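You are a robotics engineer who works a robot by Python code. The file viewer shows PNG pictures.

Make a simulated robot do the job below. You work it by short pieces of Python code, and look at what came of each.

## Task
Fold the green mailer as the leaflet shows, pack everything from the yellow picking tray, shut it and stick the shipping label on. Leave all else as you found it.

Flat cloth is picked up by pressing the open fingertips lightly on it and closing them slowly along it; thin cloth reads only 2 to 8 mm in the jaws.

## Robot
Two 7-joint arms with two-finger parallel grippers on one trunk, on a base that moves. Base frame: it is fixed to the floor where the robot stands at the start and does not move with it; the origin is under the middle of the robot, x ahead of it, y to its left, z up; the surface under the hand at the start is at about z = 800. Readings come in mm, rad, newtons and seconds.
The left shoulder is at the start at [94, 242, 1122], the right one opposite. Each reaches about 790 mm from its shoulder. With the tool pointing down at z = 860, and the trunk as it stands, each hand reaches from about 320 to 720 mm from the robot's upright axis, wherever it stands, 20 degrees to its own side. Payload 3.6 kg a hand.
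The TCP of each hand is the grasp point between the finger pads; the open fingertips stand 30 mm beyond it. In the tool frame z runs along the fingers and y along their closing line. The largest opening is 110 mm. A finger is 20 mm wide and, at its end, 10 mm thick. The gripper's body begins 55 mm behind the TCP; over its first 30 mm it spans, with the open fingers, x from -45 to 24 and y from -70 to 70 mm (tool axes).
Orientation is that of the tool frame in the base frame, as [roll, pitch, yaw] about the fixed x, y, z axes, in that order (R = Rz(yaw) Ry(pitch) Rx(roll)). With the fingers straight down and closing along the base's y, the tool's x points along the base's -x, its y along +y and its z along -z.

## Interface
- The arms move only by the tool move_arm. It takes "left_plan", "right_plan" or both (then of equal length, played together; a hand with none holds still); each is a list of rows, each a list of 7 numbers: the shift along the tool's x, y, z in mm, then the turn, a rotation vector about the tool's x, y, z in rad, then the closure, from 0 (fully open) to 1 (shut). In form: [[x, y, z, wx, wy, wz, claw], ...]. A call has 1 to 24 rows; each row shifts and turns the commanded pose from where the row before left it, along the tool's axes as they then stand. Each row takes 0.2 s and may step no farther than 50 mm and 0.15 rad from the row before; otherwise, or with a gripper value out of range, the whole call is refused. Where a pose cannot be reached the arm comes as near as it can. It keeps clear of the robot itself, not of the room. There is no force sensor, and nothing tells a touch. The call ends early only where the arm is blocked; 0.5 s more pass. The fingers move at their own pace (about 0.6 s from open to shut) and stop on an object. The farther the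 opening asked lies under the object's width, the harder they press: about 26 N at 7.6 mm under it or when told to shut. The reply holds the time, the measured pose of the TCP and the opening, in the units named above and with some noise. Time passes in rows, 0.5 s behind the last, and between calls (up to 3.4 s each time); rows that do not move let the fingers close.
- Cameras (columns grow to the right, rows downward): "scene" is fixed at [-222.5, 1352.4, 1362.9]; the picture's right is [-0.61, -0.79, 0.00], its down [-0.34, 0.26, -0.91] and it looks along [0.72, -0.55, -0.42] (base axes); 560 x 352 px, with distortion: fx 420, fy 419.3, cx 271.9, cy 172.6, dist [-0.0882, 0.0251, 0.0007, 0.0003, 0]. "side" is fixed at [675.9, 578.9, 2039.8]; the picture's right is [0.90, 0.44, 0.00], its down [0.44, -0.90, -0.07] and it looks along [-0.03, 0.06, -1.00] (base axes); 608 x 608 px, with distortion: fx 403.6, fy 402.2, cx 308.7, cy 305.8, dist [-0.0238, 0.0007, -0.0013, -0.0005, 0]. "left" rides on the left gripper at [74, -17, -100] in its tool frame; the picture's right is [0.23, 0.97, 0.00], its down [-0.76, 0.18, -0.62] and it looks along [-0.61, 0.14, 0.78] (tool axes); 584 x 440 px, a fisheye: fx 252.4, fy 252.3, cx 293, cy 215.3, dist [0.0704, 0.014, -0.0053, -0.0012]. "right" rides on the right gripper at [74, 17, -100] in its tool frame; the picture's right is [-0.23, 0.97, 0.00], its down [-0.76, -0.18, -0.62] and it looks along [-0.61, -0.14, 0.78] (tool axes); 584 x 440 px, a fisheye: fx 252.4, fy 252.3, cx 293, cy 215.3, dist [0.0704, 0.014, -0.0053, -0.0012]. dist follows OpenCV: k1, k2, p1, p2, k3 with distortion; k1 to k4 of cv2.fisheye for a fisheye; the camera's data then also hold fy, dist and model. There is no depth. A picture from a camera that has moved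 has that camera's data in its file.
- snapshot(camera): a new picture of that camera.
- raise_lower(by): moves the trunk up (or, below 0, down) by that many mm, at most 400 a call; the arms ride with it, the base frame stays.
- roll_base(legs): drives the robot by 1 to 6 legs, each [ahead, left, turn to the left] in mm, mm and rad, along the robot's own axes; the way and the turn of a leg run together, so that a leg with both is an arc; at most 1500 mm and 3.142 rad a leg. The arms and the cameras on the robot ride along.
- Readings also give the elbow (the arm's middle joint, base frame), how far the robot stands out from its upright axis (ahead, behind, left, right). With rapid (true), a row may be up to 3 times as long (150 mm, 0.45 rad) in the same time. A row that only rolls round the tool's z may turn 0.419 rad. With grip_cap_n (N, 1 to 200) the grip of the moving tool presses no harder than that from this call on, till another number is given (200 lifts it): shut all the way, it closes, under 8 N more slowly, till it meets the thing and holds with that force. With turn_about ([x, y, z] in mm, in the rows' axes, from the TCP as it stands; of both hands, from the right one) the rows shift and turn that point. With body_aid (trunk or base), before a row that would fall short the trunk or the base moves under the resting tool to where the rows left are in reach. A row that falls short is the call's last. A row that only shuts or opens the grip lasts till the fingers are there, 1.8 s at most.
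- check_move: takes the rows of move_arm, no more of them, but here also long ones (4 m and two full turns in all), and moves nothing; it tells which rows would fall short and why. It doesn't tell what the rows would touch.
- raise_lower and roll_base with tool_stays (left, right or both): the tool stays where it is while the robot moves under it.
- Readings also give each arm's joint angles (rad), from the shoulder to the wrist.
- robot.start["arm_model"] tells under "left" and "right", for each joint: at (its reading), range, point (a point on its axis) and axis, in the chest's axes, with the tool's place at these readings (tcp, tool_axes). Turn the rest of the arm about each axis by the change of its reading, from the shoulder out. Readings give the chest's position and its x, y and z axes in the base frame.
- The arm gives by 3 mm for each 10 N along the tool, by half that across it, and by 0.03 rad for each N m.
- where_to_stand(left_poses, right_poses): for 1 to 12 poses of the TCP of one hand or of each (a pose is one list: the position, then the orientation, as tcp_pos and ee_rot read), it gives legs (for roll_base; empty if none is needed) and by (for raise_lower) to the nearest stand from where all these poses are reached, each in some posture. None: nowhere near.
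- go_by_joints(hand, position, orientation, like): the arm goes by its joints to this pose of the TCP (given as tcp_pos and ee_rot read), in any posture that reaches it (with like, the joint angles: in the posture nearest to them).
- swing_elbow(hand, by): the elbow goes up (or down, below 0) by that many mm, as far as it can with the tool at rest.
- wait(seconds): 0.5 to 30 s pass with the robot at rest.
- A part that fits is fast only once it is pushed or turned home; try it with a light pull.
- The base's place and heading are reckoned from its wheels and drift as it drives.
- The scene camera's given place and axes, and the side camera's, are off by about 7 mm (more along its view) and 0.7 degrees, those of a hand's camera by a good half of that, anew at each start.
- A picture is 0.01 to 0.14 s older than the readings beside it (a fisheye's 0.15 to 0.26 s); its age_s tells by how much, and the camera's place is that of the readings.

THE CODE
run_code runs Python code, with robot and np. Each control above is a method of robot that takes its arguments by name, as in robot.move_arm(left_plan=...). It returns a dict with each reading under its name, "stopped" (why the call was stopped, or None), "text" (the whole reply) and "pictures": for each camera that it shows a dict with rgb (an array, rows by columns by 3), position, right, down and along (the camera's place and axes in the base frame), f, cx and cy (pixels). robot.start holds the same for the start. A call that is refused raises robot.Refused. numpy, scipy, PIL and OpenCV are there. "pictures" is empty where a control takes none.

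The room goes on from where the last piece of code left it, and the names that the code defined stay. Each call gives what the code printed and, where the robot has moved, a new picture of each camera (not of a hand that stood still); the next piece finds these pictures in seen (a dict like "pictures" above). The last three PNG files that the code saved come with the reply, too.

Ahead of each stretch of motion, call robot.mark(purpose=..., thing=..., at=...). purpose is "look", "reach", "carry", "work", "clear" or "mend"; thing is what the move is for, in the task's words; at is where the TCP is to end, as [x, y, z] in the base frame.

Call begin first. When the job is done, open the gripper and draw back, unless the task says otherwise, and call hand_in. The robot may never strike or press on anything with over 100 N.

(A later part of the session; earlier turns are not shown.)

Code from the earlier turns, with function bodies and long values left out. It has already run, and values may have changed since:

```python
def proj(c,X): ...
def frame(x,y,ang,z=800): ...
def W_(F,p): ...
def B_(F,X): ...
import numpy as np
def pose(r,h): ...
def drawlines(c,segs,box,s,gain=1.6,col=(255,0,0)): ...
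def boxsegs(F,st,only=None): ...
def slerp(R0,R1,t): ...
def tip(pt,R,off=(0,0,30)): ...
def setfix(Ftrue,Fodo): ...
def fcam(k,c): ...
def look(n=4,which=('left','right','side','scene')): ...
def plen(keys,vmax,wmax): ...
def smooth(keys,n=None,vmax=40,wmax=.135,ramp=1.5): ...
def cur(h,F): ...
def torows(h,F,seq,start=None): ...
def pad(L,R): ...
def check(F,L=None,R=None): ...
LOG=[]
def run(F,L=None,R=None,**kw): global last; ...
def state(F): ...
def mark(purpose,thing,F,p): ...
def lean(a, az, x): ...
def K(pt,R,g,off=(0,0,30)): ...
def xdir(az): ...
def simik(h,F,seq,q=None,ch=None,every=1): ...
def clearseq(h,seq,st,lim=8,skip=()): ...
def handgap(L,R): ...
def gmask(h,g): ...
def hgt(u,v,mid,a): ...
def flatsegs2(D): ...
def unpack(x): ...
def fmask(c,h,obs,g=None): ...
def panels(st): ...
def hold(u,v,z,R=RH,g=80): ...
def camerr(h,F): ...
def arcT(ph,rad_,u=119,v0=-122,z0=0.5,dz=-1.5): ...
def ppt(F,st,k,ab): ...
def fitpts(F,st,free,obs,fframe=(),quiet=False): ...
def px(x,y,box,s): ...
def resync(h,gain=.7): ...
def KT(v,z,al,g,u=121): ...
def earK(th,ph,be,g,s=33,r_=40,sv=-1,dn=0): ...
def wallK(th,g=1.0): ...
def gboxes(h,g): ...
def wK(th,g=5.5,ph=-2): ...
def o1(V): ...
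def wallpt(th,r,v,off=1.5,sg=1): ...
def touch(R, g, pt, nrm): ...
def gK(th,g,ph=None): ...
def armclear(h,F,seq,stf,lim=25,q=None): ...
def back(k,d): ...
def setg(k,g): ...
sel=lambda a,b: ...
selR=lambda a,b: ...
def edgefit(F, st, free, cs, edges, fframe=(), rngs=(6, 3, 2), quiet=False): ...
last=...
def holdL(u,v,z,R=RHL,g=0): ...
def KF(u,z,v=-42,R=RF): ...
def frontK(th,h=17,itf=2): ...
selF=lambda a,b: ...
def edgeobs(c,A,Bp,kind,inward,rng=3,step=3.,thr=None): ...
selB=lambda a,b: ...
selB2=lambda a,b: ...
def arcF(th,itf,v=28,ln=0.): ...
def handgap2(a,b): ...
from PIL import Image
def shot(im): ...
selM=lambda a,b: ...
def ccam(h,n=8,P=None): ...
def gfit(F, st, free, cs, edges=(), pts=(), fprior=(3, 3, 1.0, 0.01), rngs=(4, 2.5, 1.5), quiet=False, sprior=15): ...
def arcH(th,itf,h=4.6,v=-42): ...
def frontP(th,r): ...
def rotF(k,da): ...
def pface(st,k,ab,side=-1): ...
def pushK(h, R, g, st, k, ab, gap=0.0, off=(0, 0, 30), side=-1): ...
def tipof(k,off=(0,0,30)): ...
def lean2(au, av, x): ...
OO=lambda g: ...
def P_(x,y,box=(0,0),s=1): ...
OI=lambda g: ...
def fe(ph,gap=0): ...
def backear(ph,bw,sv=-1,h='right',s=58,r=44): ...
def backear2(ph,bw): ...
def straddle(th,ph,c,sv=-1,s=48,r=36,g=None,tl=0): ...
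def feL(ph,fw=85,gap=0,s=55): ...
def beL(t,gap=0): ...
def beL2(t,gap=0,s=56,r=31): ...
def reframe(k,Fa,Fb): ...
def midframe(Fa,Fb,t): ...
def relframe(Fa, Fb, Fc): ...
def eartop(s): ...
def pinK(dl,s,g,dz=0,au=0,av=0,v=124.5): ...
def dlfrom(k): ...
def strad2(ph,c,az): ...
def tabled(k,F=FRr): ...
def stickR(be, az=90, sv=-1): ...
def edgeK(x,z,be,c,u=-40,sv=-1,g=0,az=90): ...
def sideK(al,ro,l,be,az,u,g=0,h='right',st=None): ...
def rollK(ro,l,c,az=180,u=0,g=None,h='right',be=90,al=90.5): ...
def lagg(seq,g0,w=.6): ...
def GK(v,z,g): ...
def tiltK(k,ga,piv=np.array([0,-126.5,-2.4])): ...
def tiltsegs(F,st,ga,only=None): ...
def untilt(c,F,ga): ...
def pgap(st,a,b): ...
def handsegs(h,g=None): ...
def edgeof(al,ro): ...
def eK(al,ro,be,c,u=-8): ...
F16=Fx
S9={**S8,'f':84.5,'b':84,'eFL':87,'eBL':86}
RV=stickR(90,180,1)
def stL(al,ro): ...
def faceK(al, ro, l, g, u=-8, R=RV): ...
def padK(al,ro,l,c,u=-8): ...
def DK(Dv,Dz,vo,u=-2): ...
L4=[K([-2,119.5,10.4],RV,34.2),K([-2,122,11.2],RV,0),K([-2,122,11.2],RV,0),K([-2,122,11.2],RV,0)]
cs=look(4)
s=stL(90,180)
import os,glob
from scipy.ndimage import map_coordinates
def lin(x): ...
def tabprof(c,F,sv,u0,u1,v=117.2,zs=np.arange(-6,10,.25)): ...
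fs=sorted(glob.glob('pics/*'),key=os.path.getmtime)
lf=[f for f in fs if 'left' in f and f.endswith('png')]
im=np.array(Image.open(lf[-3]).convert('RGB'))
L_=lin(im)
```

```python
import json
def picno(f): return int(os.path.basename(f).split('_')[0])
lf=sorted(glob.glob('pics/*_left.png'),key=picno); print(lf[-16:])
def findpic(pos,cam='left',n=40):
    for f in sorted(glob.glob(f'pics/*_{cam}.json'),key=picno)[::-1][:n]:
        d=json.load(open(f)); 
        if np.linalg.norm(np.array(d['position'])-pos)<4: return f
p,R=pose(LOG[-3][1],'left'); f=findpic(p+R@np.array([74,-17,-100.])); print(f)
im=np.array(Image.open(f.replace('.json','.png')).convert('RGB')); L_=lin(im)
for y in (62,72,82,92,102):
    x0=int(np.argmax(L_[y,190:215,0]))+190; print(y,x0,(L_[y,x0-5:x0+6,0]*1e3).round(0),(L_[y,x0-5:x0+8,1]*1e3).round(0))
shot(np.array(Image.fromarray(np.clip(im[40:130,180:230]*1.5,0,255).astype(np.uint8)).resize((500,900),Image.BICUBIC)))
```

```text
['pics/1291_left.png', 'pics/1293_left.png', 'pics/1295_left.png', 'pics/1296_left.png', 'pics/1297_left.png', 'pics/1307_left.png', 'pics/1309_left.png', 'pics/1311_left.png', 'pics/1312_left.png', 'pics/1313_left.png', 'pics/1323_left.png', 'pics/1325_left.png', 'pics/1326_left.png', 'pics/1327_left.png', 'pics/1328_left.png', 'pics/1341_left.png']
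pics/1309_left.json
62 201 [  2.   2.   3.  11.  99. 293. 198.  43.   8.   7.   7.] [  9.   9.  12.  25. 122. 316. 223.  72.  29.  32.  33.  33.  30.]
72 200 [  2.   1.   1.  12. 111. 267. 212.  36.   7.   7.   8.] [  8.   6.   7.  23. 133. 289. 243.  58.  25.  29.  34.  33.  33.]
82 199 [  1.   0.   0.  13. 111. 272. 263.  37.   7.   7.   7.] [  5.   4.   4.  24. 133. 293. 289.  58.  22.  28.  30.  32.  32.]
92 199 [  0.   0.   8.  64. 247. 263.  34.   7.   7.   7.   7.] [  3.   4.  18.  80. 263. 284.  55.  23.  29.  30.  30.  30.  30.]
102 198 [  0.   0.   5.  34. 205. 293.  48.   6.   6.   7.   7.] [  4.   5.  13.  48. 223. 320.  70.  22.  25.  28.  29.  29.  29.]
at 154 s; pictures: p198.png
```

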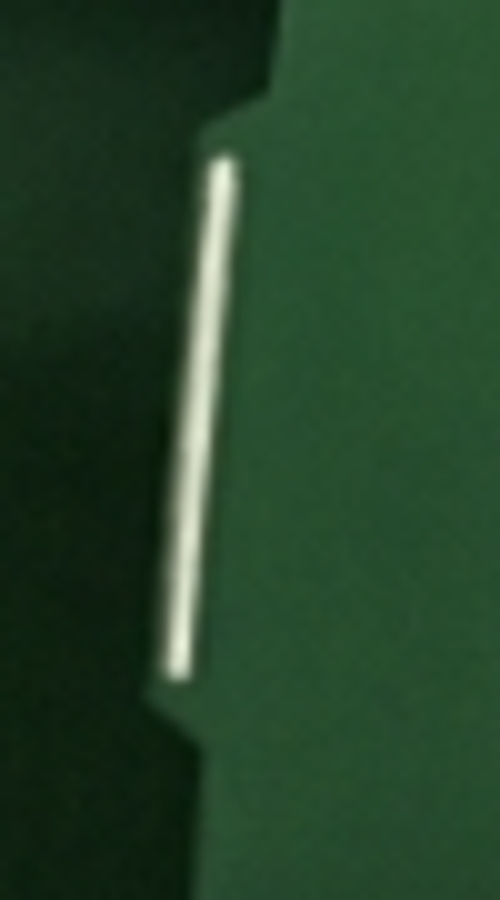

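```python
print(B_(F16,[-35.9,256.3,801.5]).round(1))
def sh(k,d,g=None): return (k[0]+np.array(d,float),k[1],k[2] if g is None else g)
l0,r0=cur('left',F16),cur('right',F16); print(tipof(l0),tipof(r0))
ds=[(0,0,0),(0,12,4),(0,75,6),(0,138,4),(0,150,0)]
L5=smooth([sh(l0,d) for d in ds],vmax=30,ramp=2)+[sh(l0,(0,150,-3.5)),sh(l0,(0,150,-6))]
R5=smooth([sh(r0,d) for d in ds],vmax=30,ramp=2)+[sh(r0,(0,150,-3.5)),sh(r0,(0,150,-6))]
for l,r in zip(L5,R5): print(tipof(l),l[2],tipof(r),r[2])
check(F16,L5,R5)
```

```text
[-449.7  157.1   -0. ]
[ -2.  122.   11.2] [  -5.5 -122.3   11.7]
[ -2.  127.9  13.7] 0.0 [  -5.5 -116.4   14.2] 0.0
[ -2.  146.3  16. ] 0.0 [ -5.5 -98.   16.5] 0.0
[ -2.  171.6  16.9] 0.0 [ -5.5 -72.7  17.4] 0.0
[ -2.  197.   17.2] 0.0 [ -5.5 -47.3  17.7] 0.0
[ -2.  222.4  16.9] 0.0 [ -5.5 -21.9  17.4] 0.0
[ -2.  247.7  16. ] 0.0 [-5.5  3.4 16.5] 0.0
[ -2.  266.1  13.7] 0.0 [-5.5 21.8 14.2] 0.0
[ -2.  272.   11.2] 0.0 [-5.5 27.7 11.7] 0.0
[ -2.  272.    7.7] 0 [-5.5 27.7  8.2] 0
[ -2.  272.    5.2] 0 [-5.5 27.7  5.7] 0
left 10 rows, max step 25.4 0.0
right 10 rows, max step 25.4 0.0
every row is in reach
at 154 s; pictures: scene, side
```

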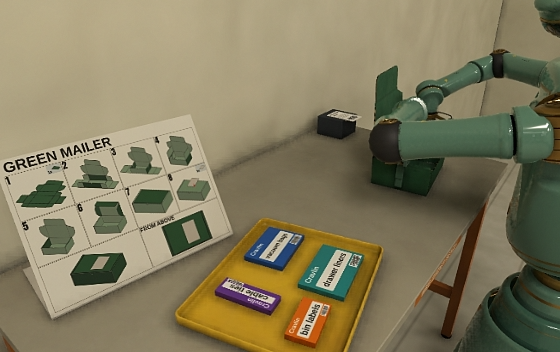

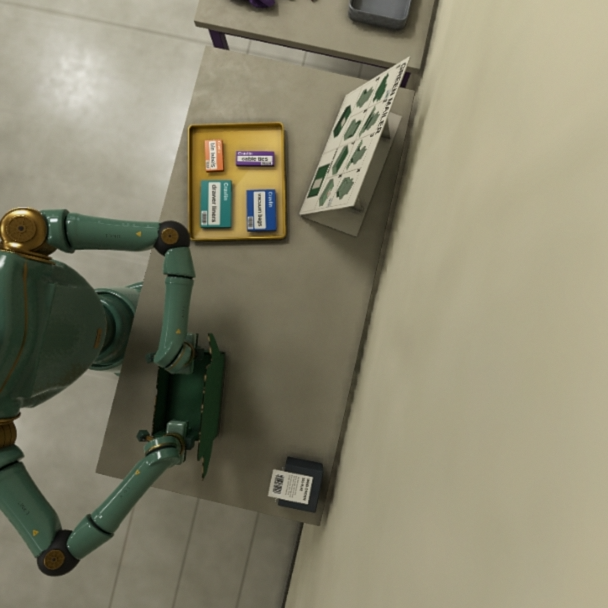

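```python
mark('carry','green mailer',F16,L5[-1][0])
run(F16,L5,R5)
o=W_(F16,[0,150,0]); F17=frame(o[0],o[1],F16['ang'],o[2])
cs=look(4)
for nm,c,sv,u0,u1 in [('L cam, R back',cs['left'],-1,44,54),('R cam, L back',cs['right'],1,32,54)]:
    zs,pr,q=tabprof(c,F17,sv,u0,u1); print(nm); print('  R',(pr[::2,0]*1e3).round(1)); print('  G',(pr[::2,1]*1e3).round(1))
shot(np.hstack([drawlines(cs['right'],[],(190,0,420,280),4,gain=3),drawlines(cs['left'],[],(190,0,420,280),4,gain=3)]))
shot(np.hstack([drawlines(cs['right'],[],(504,80,584,230),8,gain=3.5),drawlines(cs['left'],[],(0,80,80,230),8,gain=3.5)]))
```

```text
left tip [ -1.  271.6  11.3] err [ 0.8 -0.5  6.1] [ 0.  -0.4 -0.2] gap 8.6 q [ 1.47  0.76 -1.52  2.05  1.89 -1.86  1.99] elb [-79. 550. 249.]
right tip [-3.6 26.4  8.9] err [ 1.8 -1.2  3.2] [-0.2 -0.1 -0.2] gap 8.9 q [ 1.75  0.42 -1.83  1.82 -2.13  1.57 -2.31] elb [-109. -233.  308.]
t 155.7 chest [31.9, 272.2, 1128.0]
L cam, R back
  R [ 3.7  3.7  3.6  3.5  3.4  3.2  3.1  3.   3.   2.7  2.3  4.  12.5 27.1 31.5 19.2  6.8  2.5  1.6  1.5  1.5  1.6  1.6  1.6  1.6  1.6  1.6  1.6  1.6  1.6  1.6
  1.6]
  G [13.8 13.4 12.8 12.3 11.7 11.1 10.4  9.7  8.9  7.6  6.2  7.7 17.8 35.1 40.7 26.6 12.1  6.9  6.2  6.7  7.5  8.   8.3  8.5  8.5  8.5  8.6  8.7  8.7  8.7  8.6
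  8.6]
R cam, L back
  R [0.  0.  0.  0.  0.  0.1 0.2 0.4 0.5 0.3 0.1 0.  0.  0.  0.  0.  0.  0.  0.  0.  0.  0.  0.  0.  0.  0.  0.  0.  0.  0.  0.  0. ]
  G [0.5 0.5 0.4 0.3 0.3 0.5 0.8 1.2 1.3 0.9 0.5 0.3 0.2 0.2 0.2 0.3 0.4 0.4 0.5 0.5 0.5 0.6 0.6 0.6 0.6 0.6 0.6 0.6 0.6 0.5 0.5 0.5]
at 156 s; pictures: scene, right, left, side, p199.png, p200.png
```

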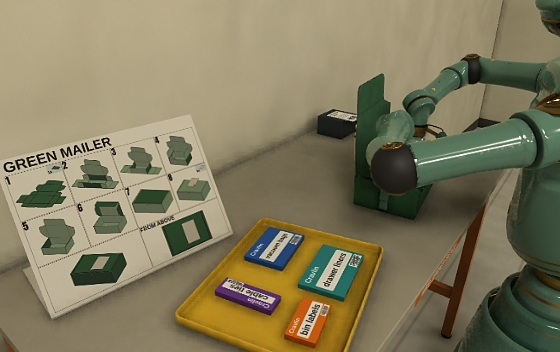

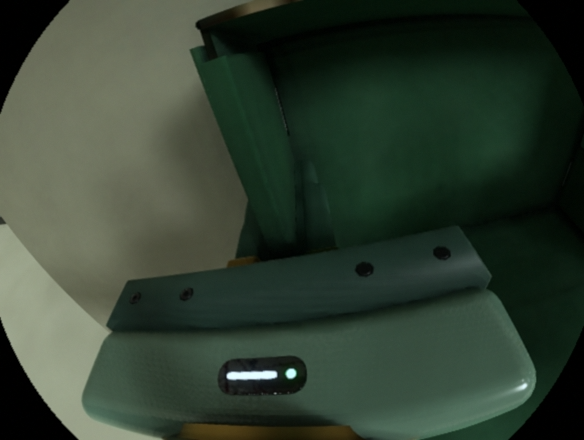

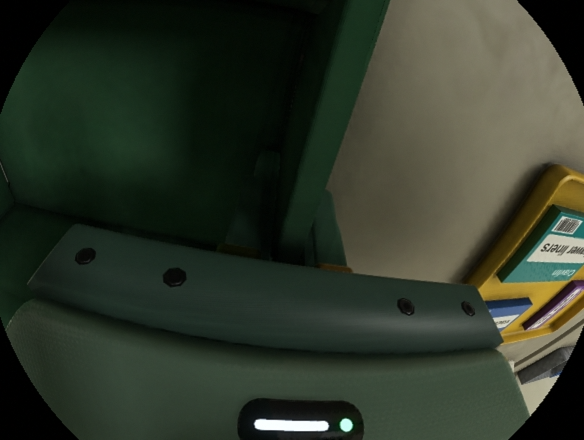

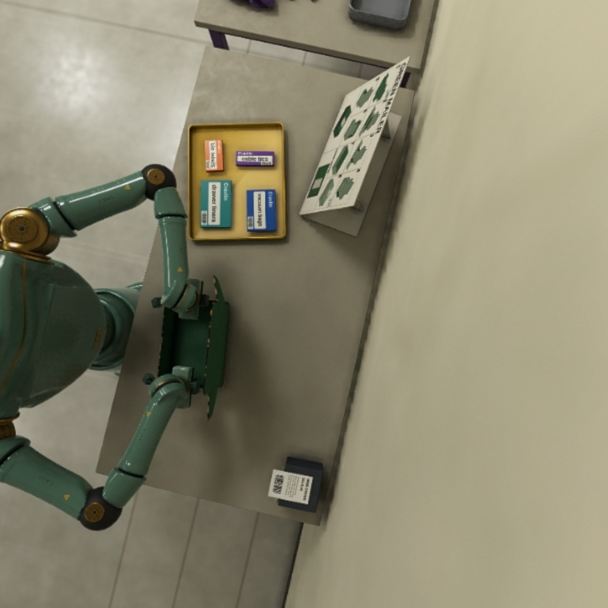

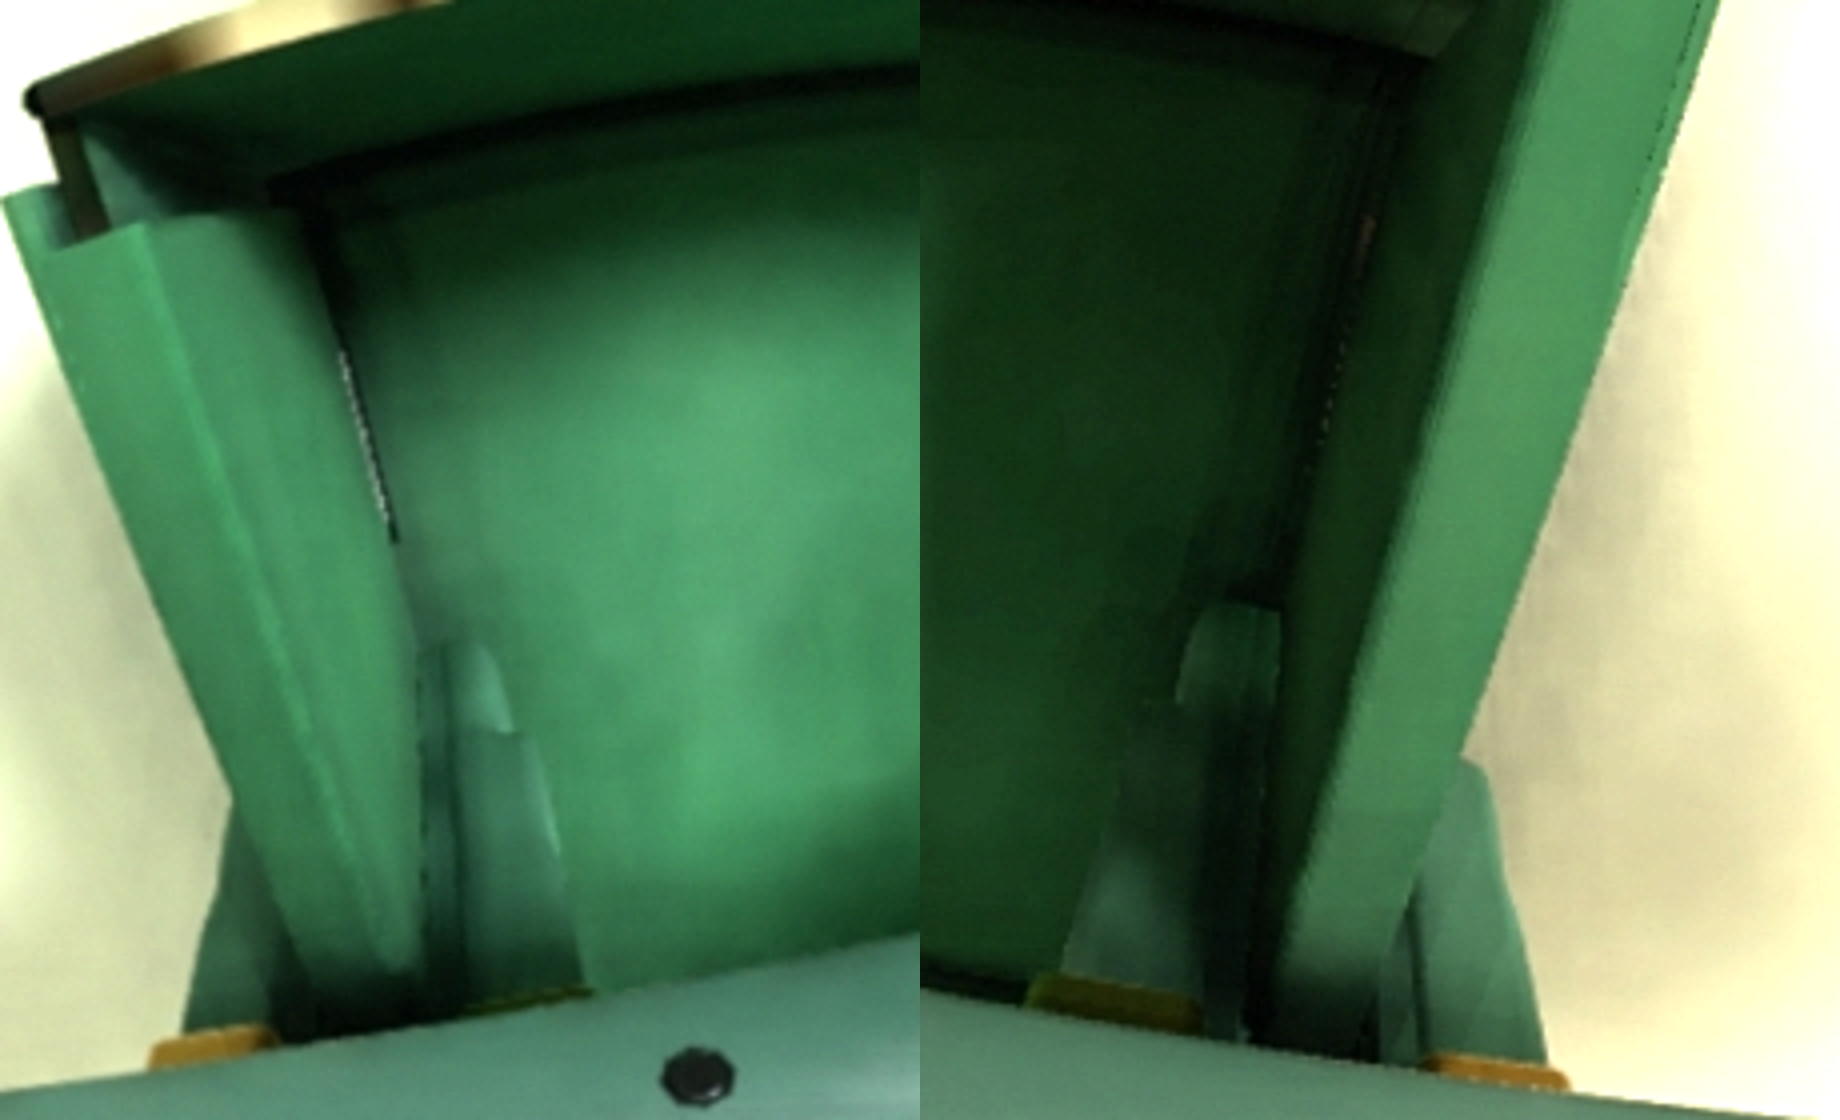

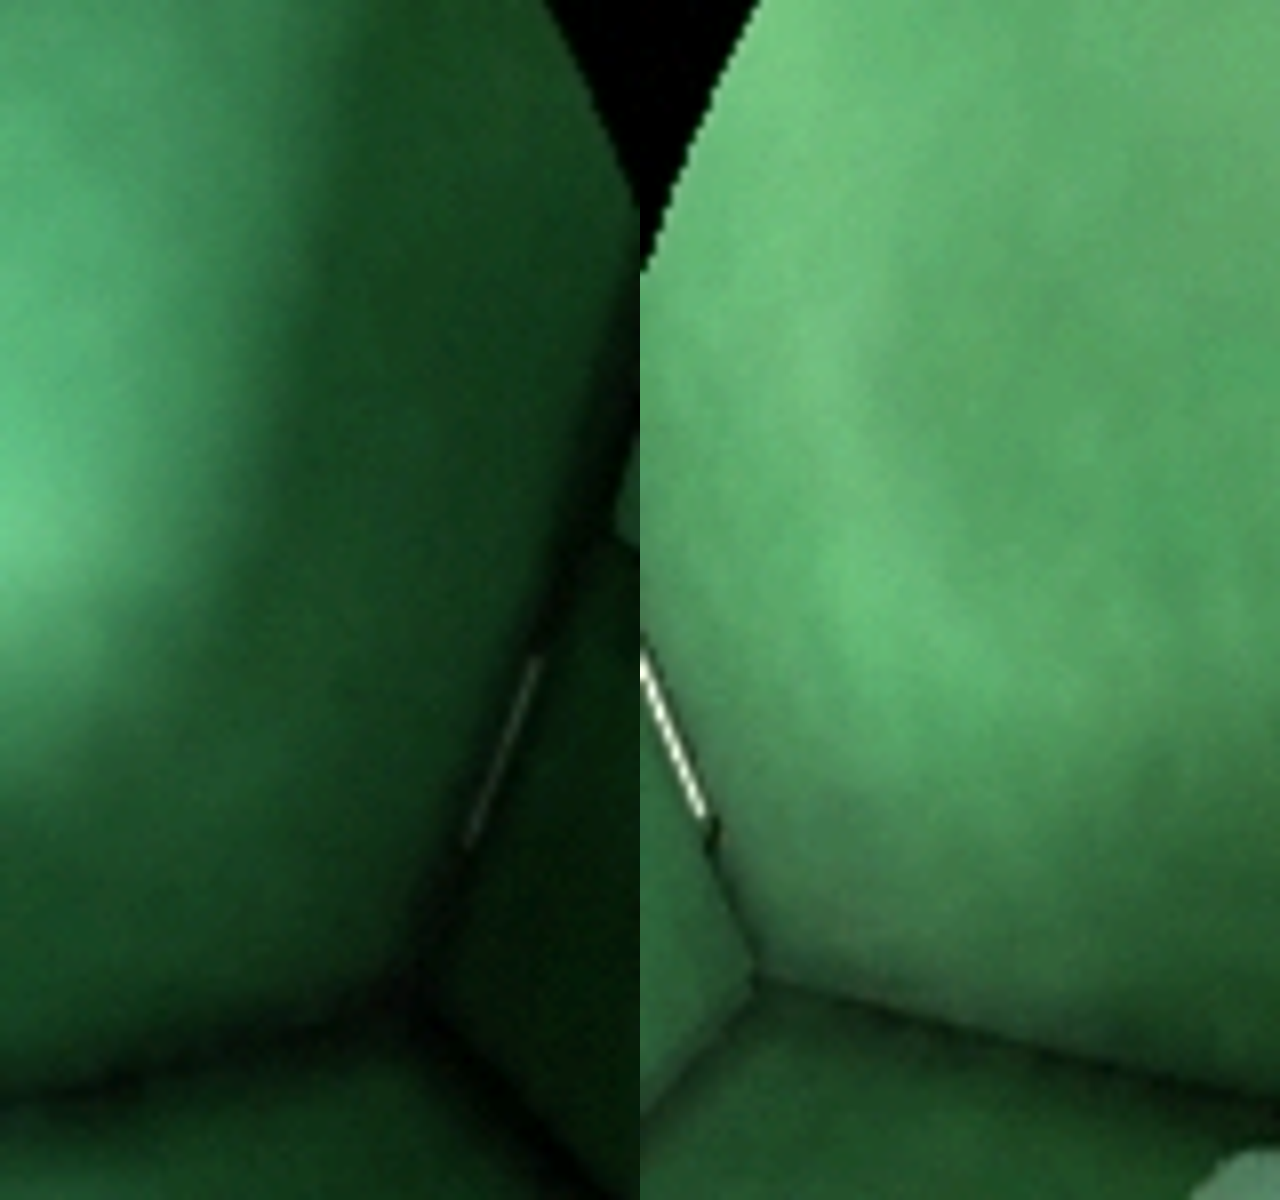

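```python
l0,r0=cur('left',F17),cur('right',F17)
L6=[sh(l0,(0,0,4)),sh(l0,(0,0,5),24),sh(l0,(0,0,6),24)]; R6=[sh(r0,(0,0,2.5)),sh(r0,(0,0,3.5),24),sh(r0,(0,0,5.5),24)]
mark('clear','side walls of the green mailer',F17,L6[-1][0])
run(F17,L6,R6)
cs=look(4)
for nm,c,sv,u0,u1 in [('L cam, R back',cs['left'],-1,44,54),('R cam, L back',cs['right'],1,32,54)]:
    zs,pr,q=tabprof(c,F17,sv,u0,u1); print(nm); print('  R',(pr[::2,0]*1e3).round(1)); print('  G',(pr[::2,1]*1e3).round(1))
shot(np.hstack([drawlines(cs['right'],[],(190,0,420,280),4,gain=3),drawlines(cs['left'],[],(190,0,420,280),4,gain=3)]))
shot(np.hstack([drawlines(cs['right'],[],(504,80,584,230),8,gain=3.5),drawlines(cs['left'],[],(0,80,80,230),8,gain=3.5)]))
```

```text
left tip [ -1.1 121.8  11.5] err [ 1.  -0.1  0.3] [-0.2  0.2 -0.2] gap 23.8 q [ 1.48  0.76 -1.52  2.05  1.9  -1.86  1.99] elb [-77. 403. 252.]
right tip [  -5.5 -121.3   10.3] err [ 0.   1.  -0.9] [-0.1  0.1  0.2] gap 23.9 q [ 1.75  0.42 -1.83  1.83 -2.13  1.57 -2.31] elb [-109. -381.  307.]
t 156.9 chest [32.5, 273.5, 1127.0]
L cam, R back
  R [ 3.6  3.5  3.4  3.2  3.   2.7  2.5  2.4  2.7  5.2 14.6 31.  36.8 22.8  8.2  3.   1.7  1.6  1.6  1.6  1.6  1.6  1.6  1.7  1.7  1.7  1.6  1.6  1.6  1.6  1.6
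  1.6]
  G [13.2 12.8 12.1 11.3 10.6  9.8  8.8  7.8  7.5 10.1 21.1 40.5 47.4 31.3 14.   7.7  6.6  6.9  7.6  8.   8.1  8.2  8.4  8.6  8.8  8.9  8.8  8.8  8.8  8.9  8.9
  8.8]
R cam, L back
  R [0.1 0.1 0.1 0.1 0.1 0.1 0.  0.  0.  0.  0.1 0.2 0.3 0.3 0.2 0.1 0.  0.  0.  0.  0.  0.  0.  0.  0.  0.  0.  0.  0.  0.  0.  0. ]
  G [1.4 1.3 1.2 1.  0.8 0.7 0.6 0.5 0.5 0.4 0.5 0.7 1.  1.  0.7 0.3 0.2 0.2 0.2 0.2 0.3 0.3 0.4 0.4 0.5 0.5 0.5 0.5 0.6 0.6 0.6 0.6]
at 157 s; pictures: scene, right, left, side, p201.png, p202.png
```

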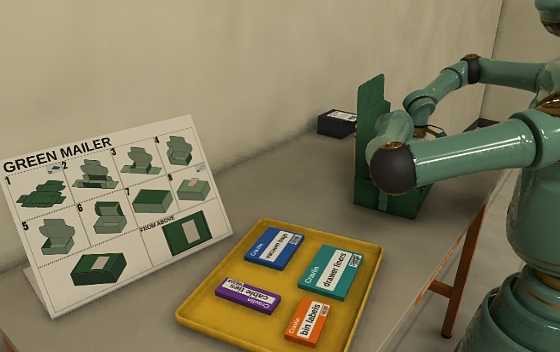

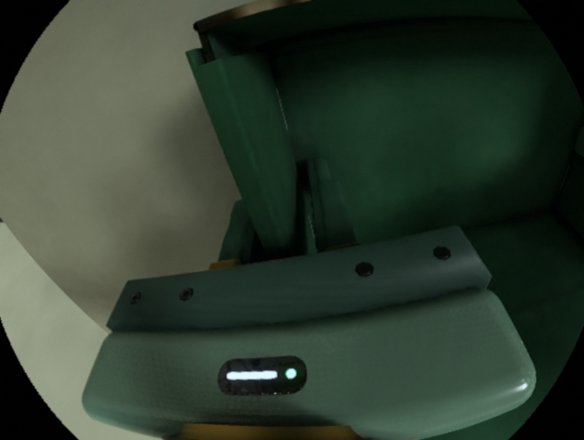

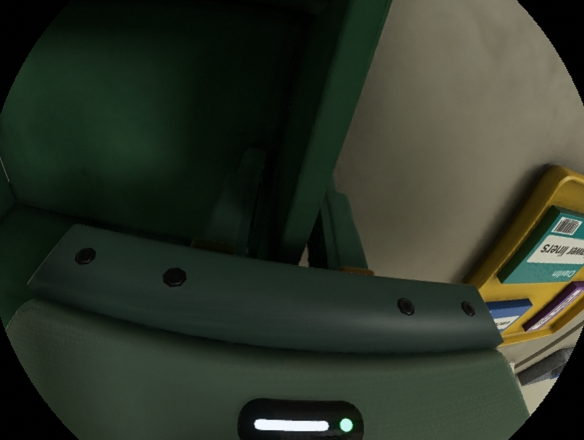

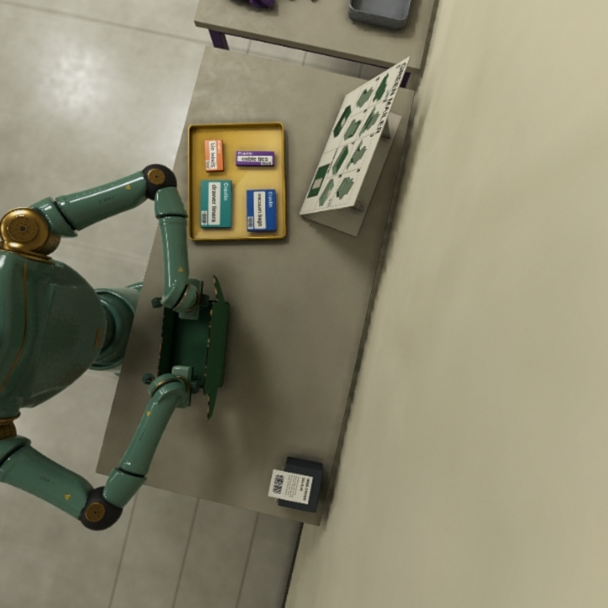

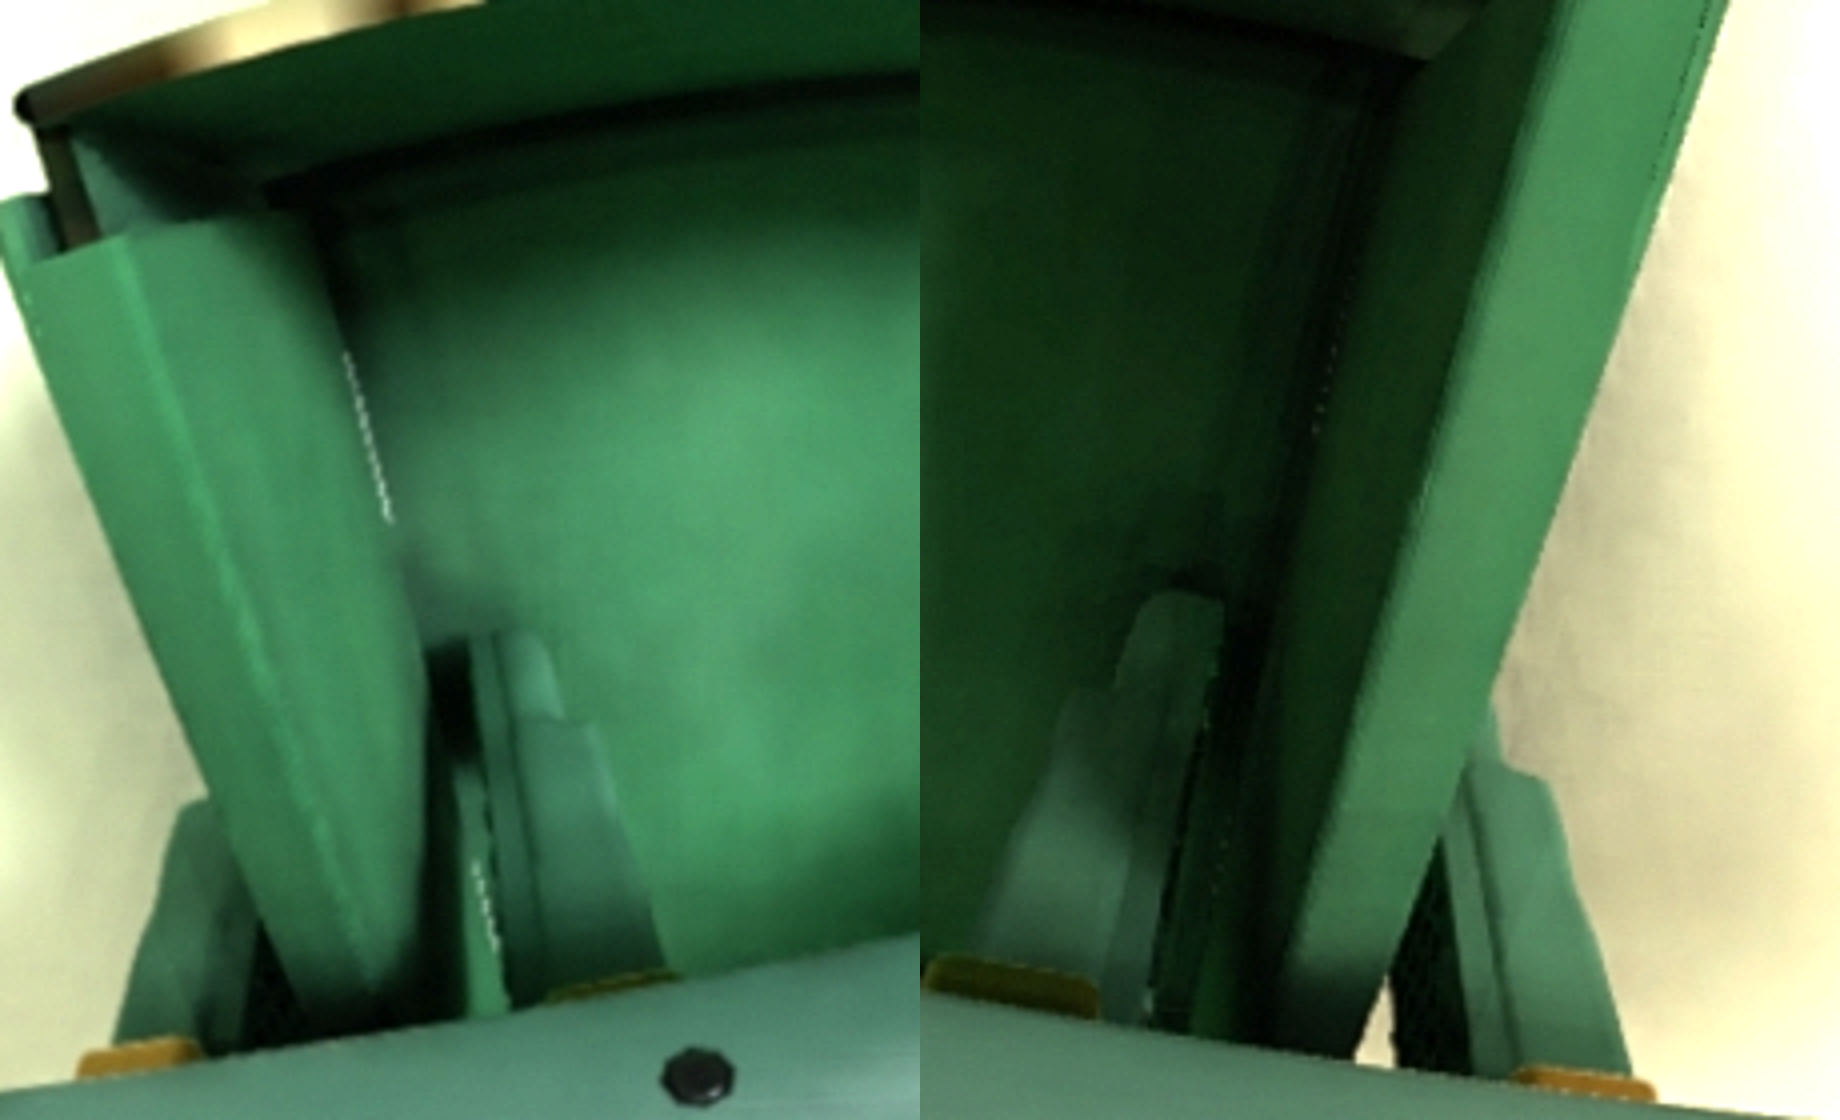

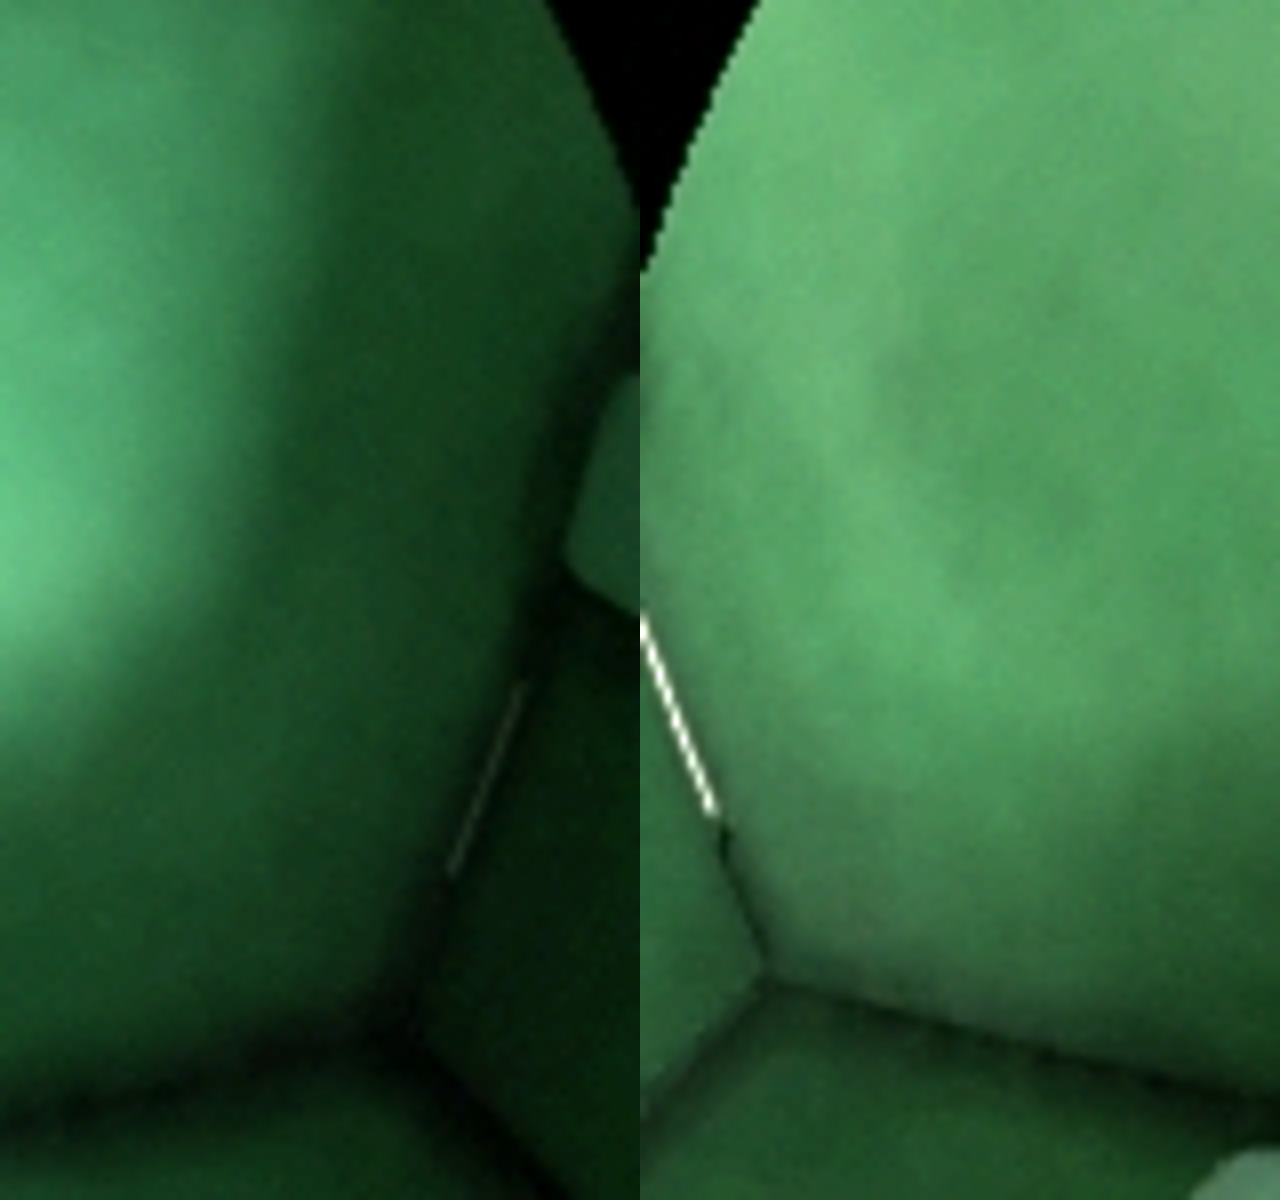

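```python
RL8=stickR(98,180,1); RR8=stickR(98,180,-1); print(RL8[:,2],RR8[:,2])
def presseq(h,sv,R8):
    c=cur(h,F17); u=0
    up=smooth([c,K([-1,sv*122.5,60],RV,24),K([-1,sv*123,90],slerp(RV,R8,.5),24)],n=4,ramp=1.)
    return up+[K([0,sv*123.5,93],R8,20),K([0,sv*124,91],R8,0),K([0,sv*124,84],R8,0),K([0,sv*124,78],R8,0),K([0,sv*124,74.5],R8,0)]
L7=presseq('left',1,RL8); R7=presseq('right',-1,RR8)
for l,r in zip(L7,R7): print(tipof(l),l[2],tipof(r),r[2])
S10={**S9,'sL':89,'aL':90,'iL':90,'sR':89,'eFL':90,'eBL':90,'f':85}
check(F17,L7,R7); clearseq('left',L7,S10,4); print(handgap2(L7[-1],R7[-1]))
```

```text
[ 0.    0.14 -0.99] [ 0.   -0.14 -0.99]
[ -1.6 122.3  24.3] 24.0 [  -3.6 -122.4   24.3] 24.0
[ -1.  122.5  50.6] 24.0 [  -1.2 -122.5   50.5] 24.0
[ -1.  123.1  76.8] 24.0 [  -1.  -123.    76.8] 24.0
[ -1. 123.  90.] 24.0 [  -1. -123.   90.] 24.0
[  0.  123.5  93. ] 20 [   0.  -123.5   93. ] 20
[  0. 124.  91.] 0 [   0. -124.   91.] 0
[  0. 124.  84.] 0 [   0. -124.   84.] 0
[  0. 124.  78.] 0 [   0. -124.   78.] 0
[  0.  124.   74.5] 0 [   0.  -124.    74.5] 0
left 9 rows, max step 26.3 0.07
right 9 rows, max step 26.3 0.07
every row is in reach
left 6 ['sL:tip+:3', 'aL:tip-:2', 'iL:tip-:2']
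left 7 ['sL:tip+:-3', 'aL:tip-:-4', 'iL:tip-:-4']
left 8 ['eBL:tip-:4', 'sL:tip+:-5', 'aL:tip+:-5', 'iL:tip-:-4']
{'body/body': 67, 'neck/wrist': 93, 'cam/body': 105}
at 157 s; pictures: scene, side
```

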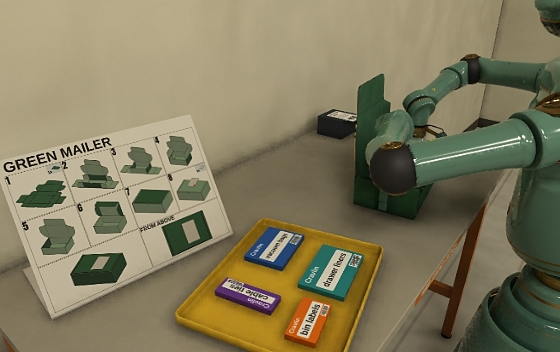

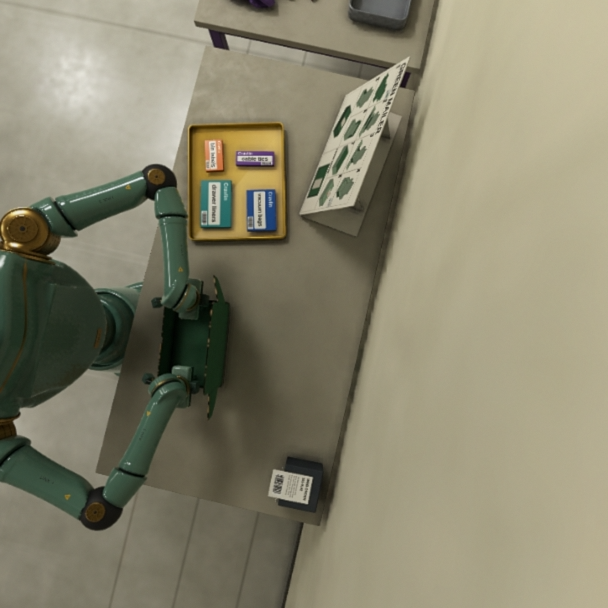

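```python
mark('work','inner wall tabs of the green mailer',F17,L7[-1][0])
run(F17,L7,R7)
cs=look(5)
def tabs(cs,F):
    for nm,c,sv,u0,u1 in [('L cam, R back',cs['left'],-1,34,52),('L cam, R front',cs['left'],-1,-52,-34),('R cam, L back',cs['right'],1,34,52),('R cam, L front',cs['right'],1,-52,-34)]:
        zs,pr,q=tabprof(c,F,sv,u0,u1,zs=np.arange(-12,14,.25)); i=pr[20:-20,0].argmax()+20; G=pr[min(i+22,len(zs)-1),1]; b=np.linspace(pr[i-14,0],pr[i+14,0],29)
        print(nm,q[48,20].round(),'peak z',zs[i],'G',round(G*1e3,2),'white',round((pr[i-14:i+15,0]-b).sum()*.25/G,2))
tabs(cs,F17)
shot(np.hstack([drawlines(cs['right'],[],(430,0,584,220),5,gain=3.5),drawlines(cs['left'],[],(0,0,154,220),5,gain=2.5)]))
```

```text
left tip [  1.2 123.6  83.6] err [ 0.9 -0.4  9.1] [-0.1 -0.7 -0.1] gap 0.0 q [ 1.74  0.68 -1.6   2.05  2.2  -2.07  2.18] elb [-55. 376. 311.]
right tip [  -1.2 -123.6   84.4] err [-1.3  0.5  9.9] [-0.2 -0.2  0. ] gap 0.0 q [ 1.95  0.34 -1.84  1.8  -2.04  1.77 -2.37] elb [ -98. -355.  368.]
t 159.0 chest [29.6, 272.6, 1127.8]
L cam, R back [ 25. 145.] peak z -2.0 G 6.86 white 6.35
L cam, R front [ 5. 55.] peak z -6.0 G 0.0 white 0.76
R cam, L back [546. 149.] peak z -2.5 G 0.38 white 2.21
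R cam, L front [564.  62.] peak z -2.25 G 0.07 white 3.37
at 159 s; pictures: scene, right, left, side, p203.png
```

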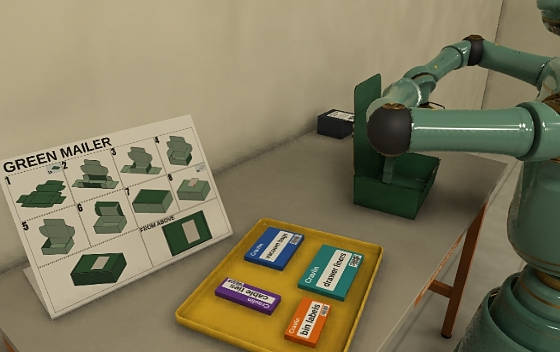

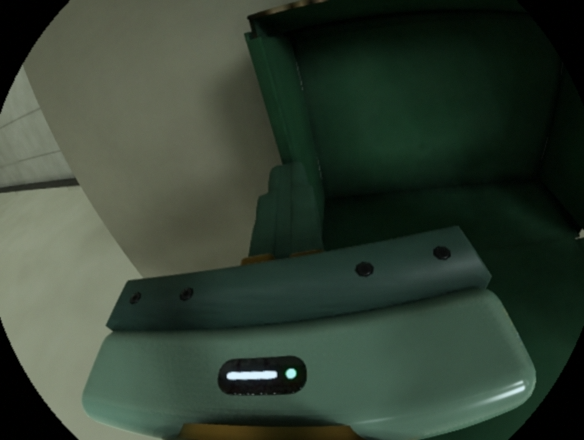

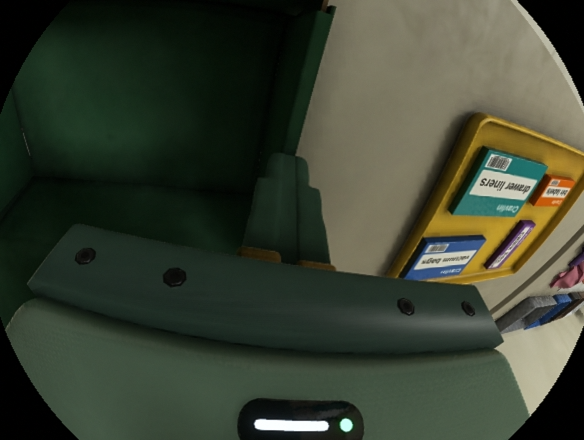

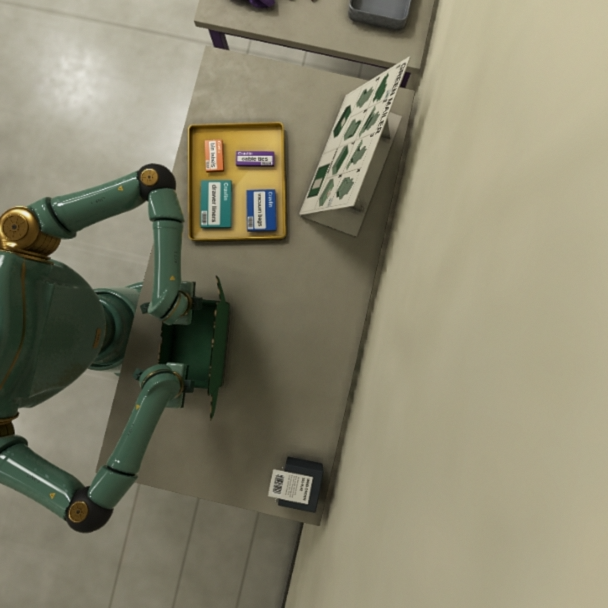

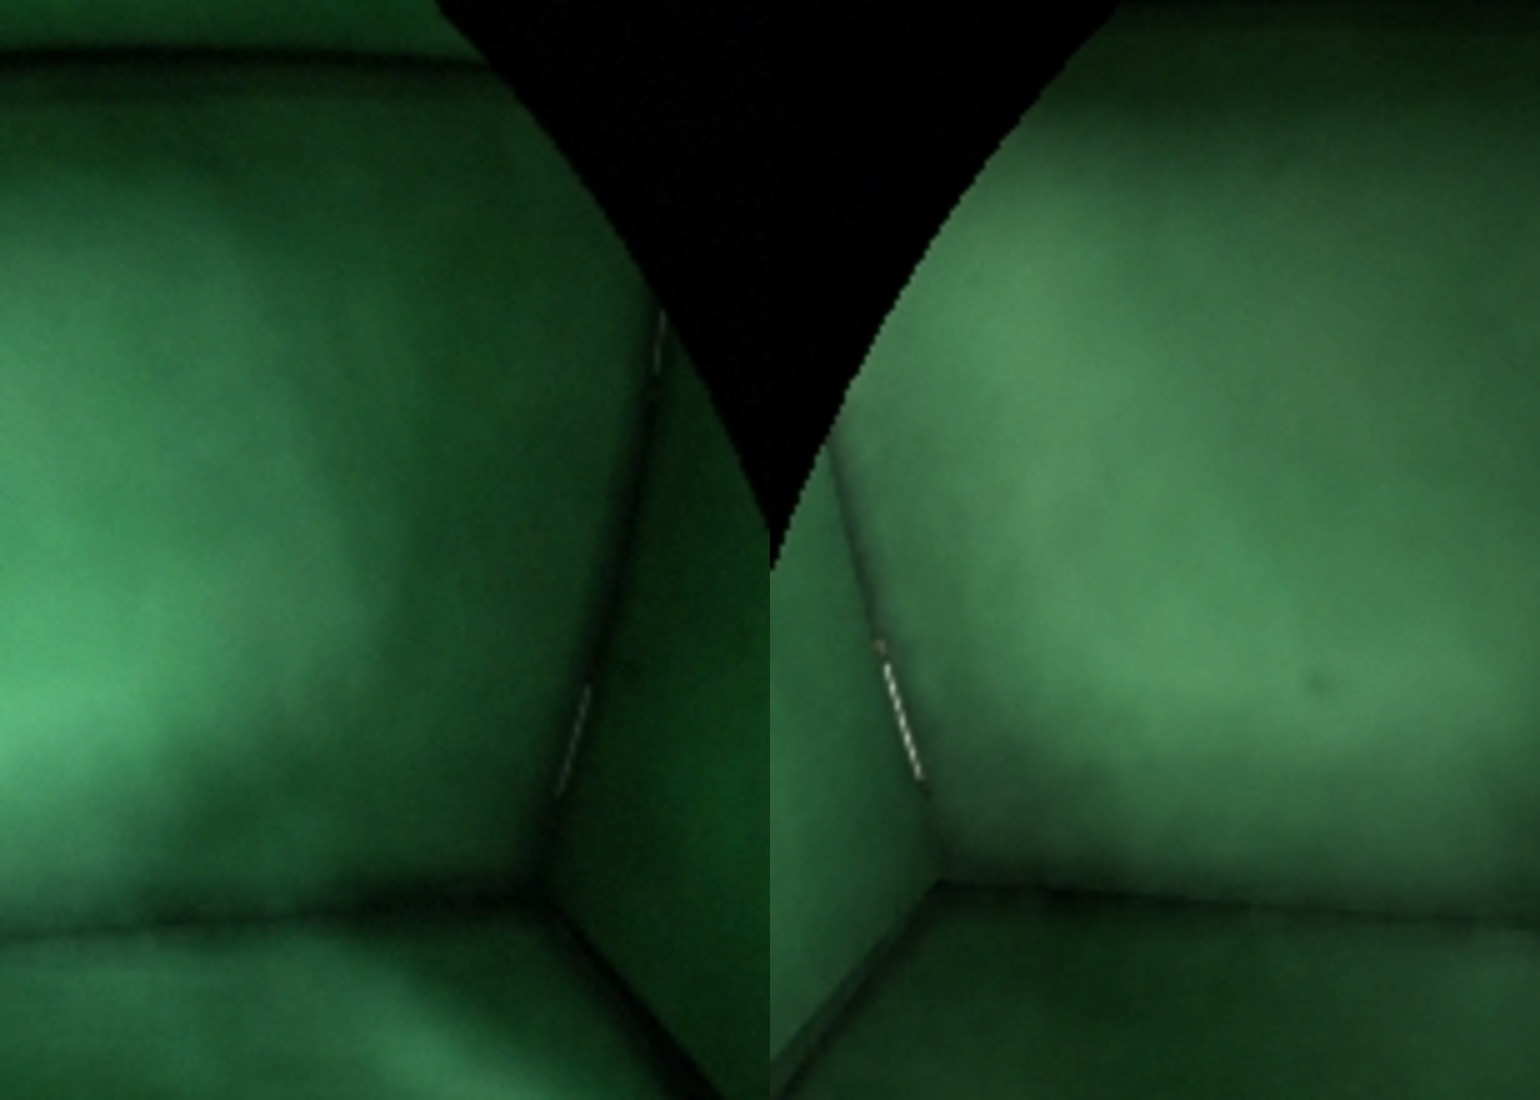

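```python
csT=cs
shot(drawlines(cs['side'],[],(183,118,293,245),9,gain=1.2))
shot(drawlines(cs['scene'],[],(200,215,380,352),8,gain=1.3))
shot(drawlines(cs['left'],[],(395,125,584,295),8,gain=1.2))
```

```text
at 159 s; pictures: p204.png, p205.png, p206.png
```

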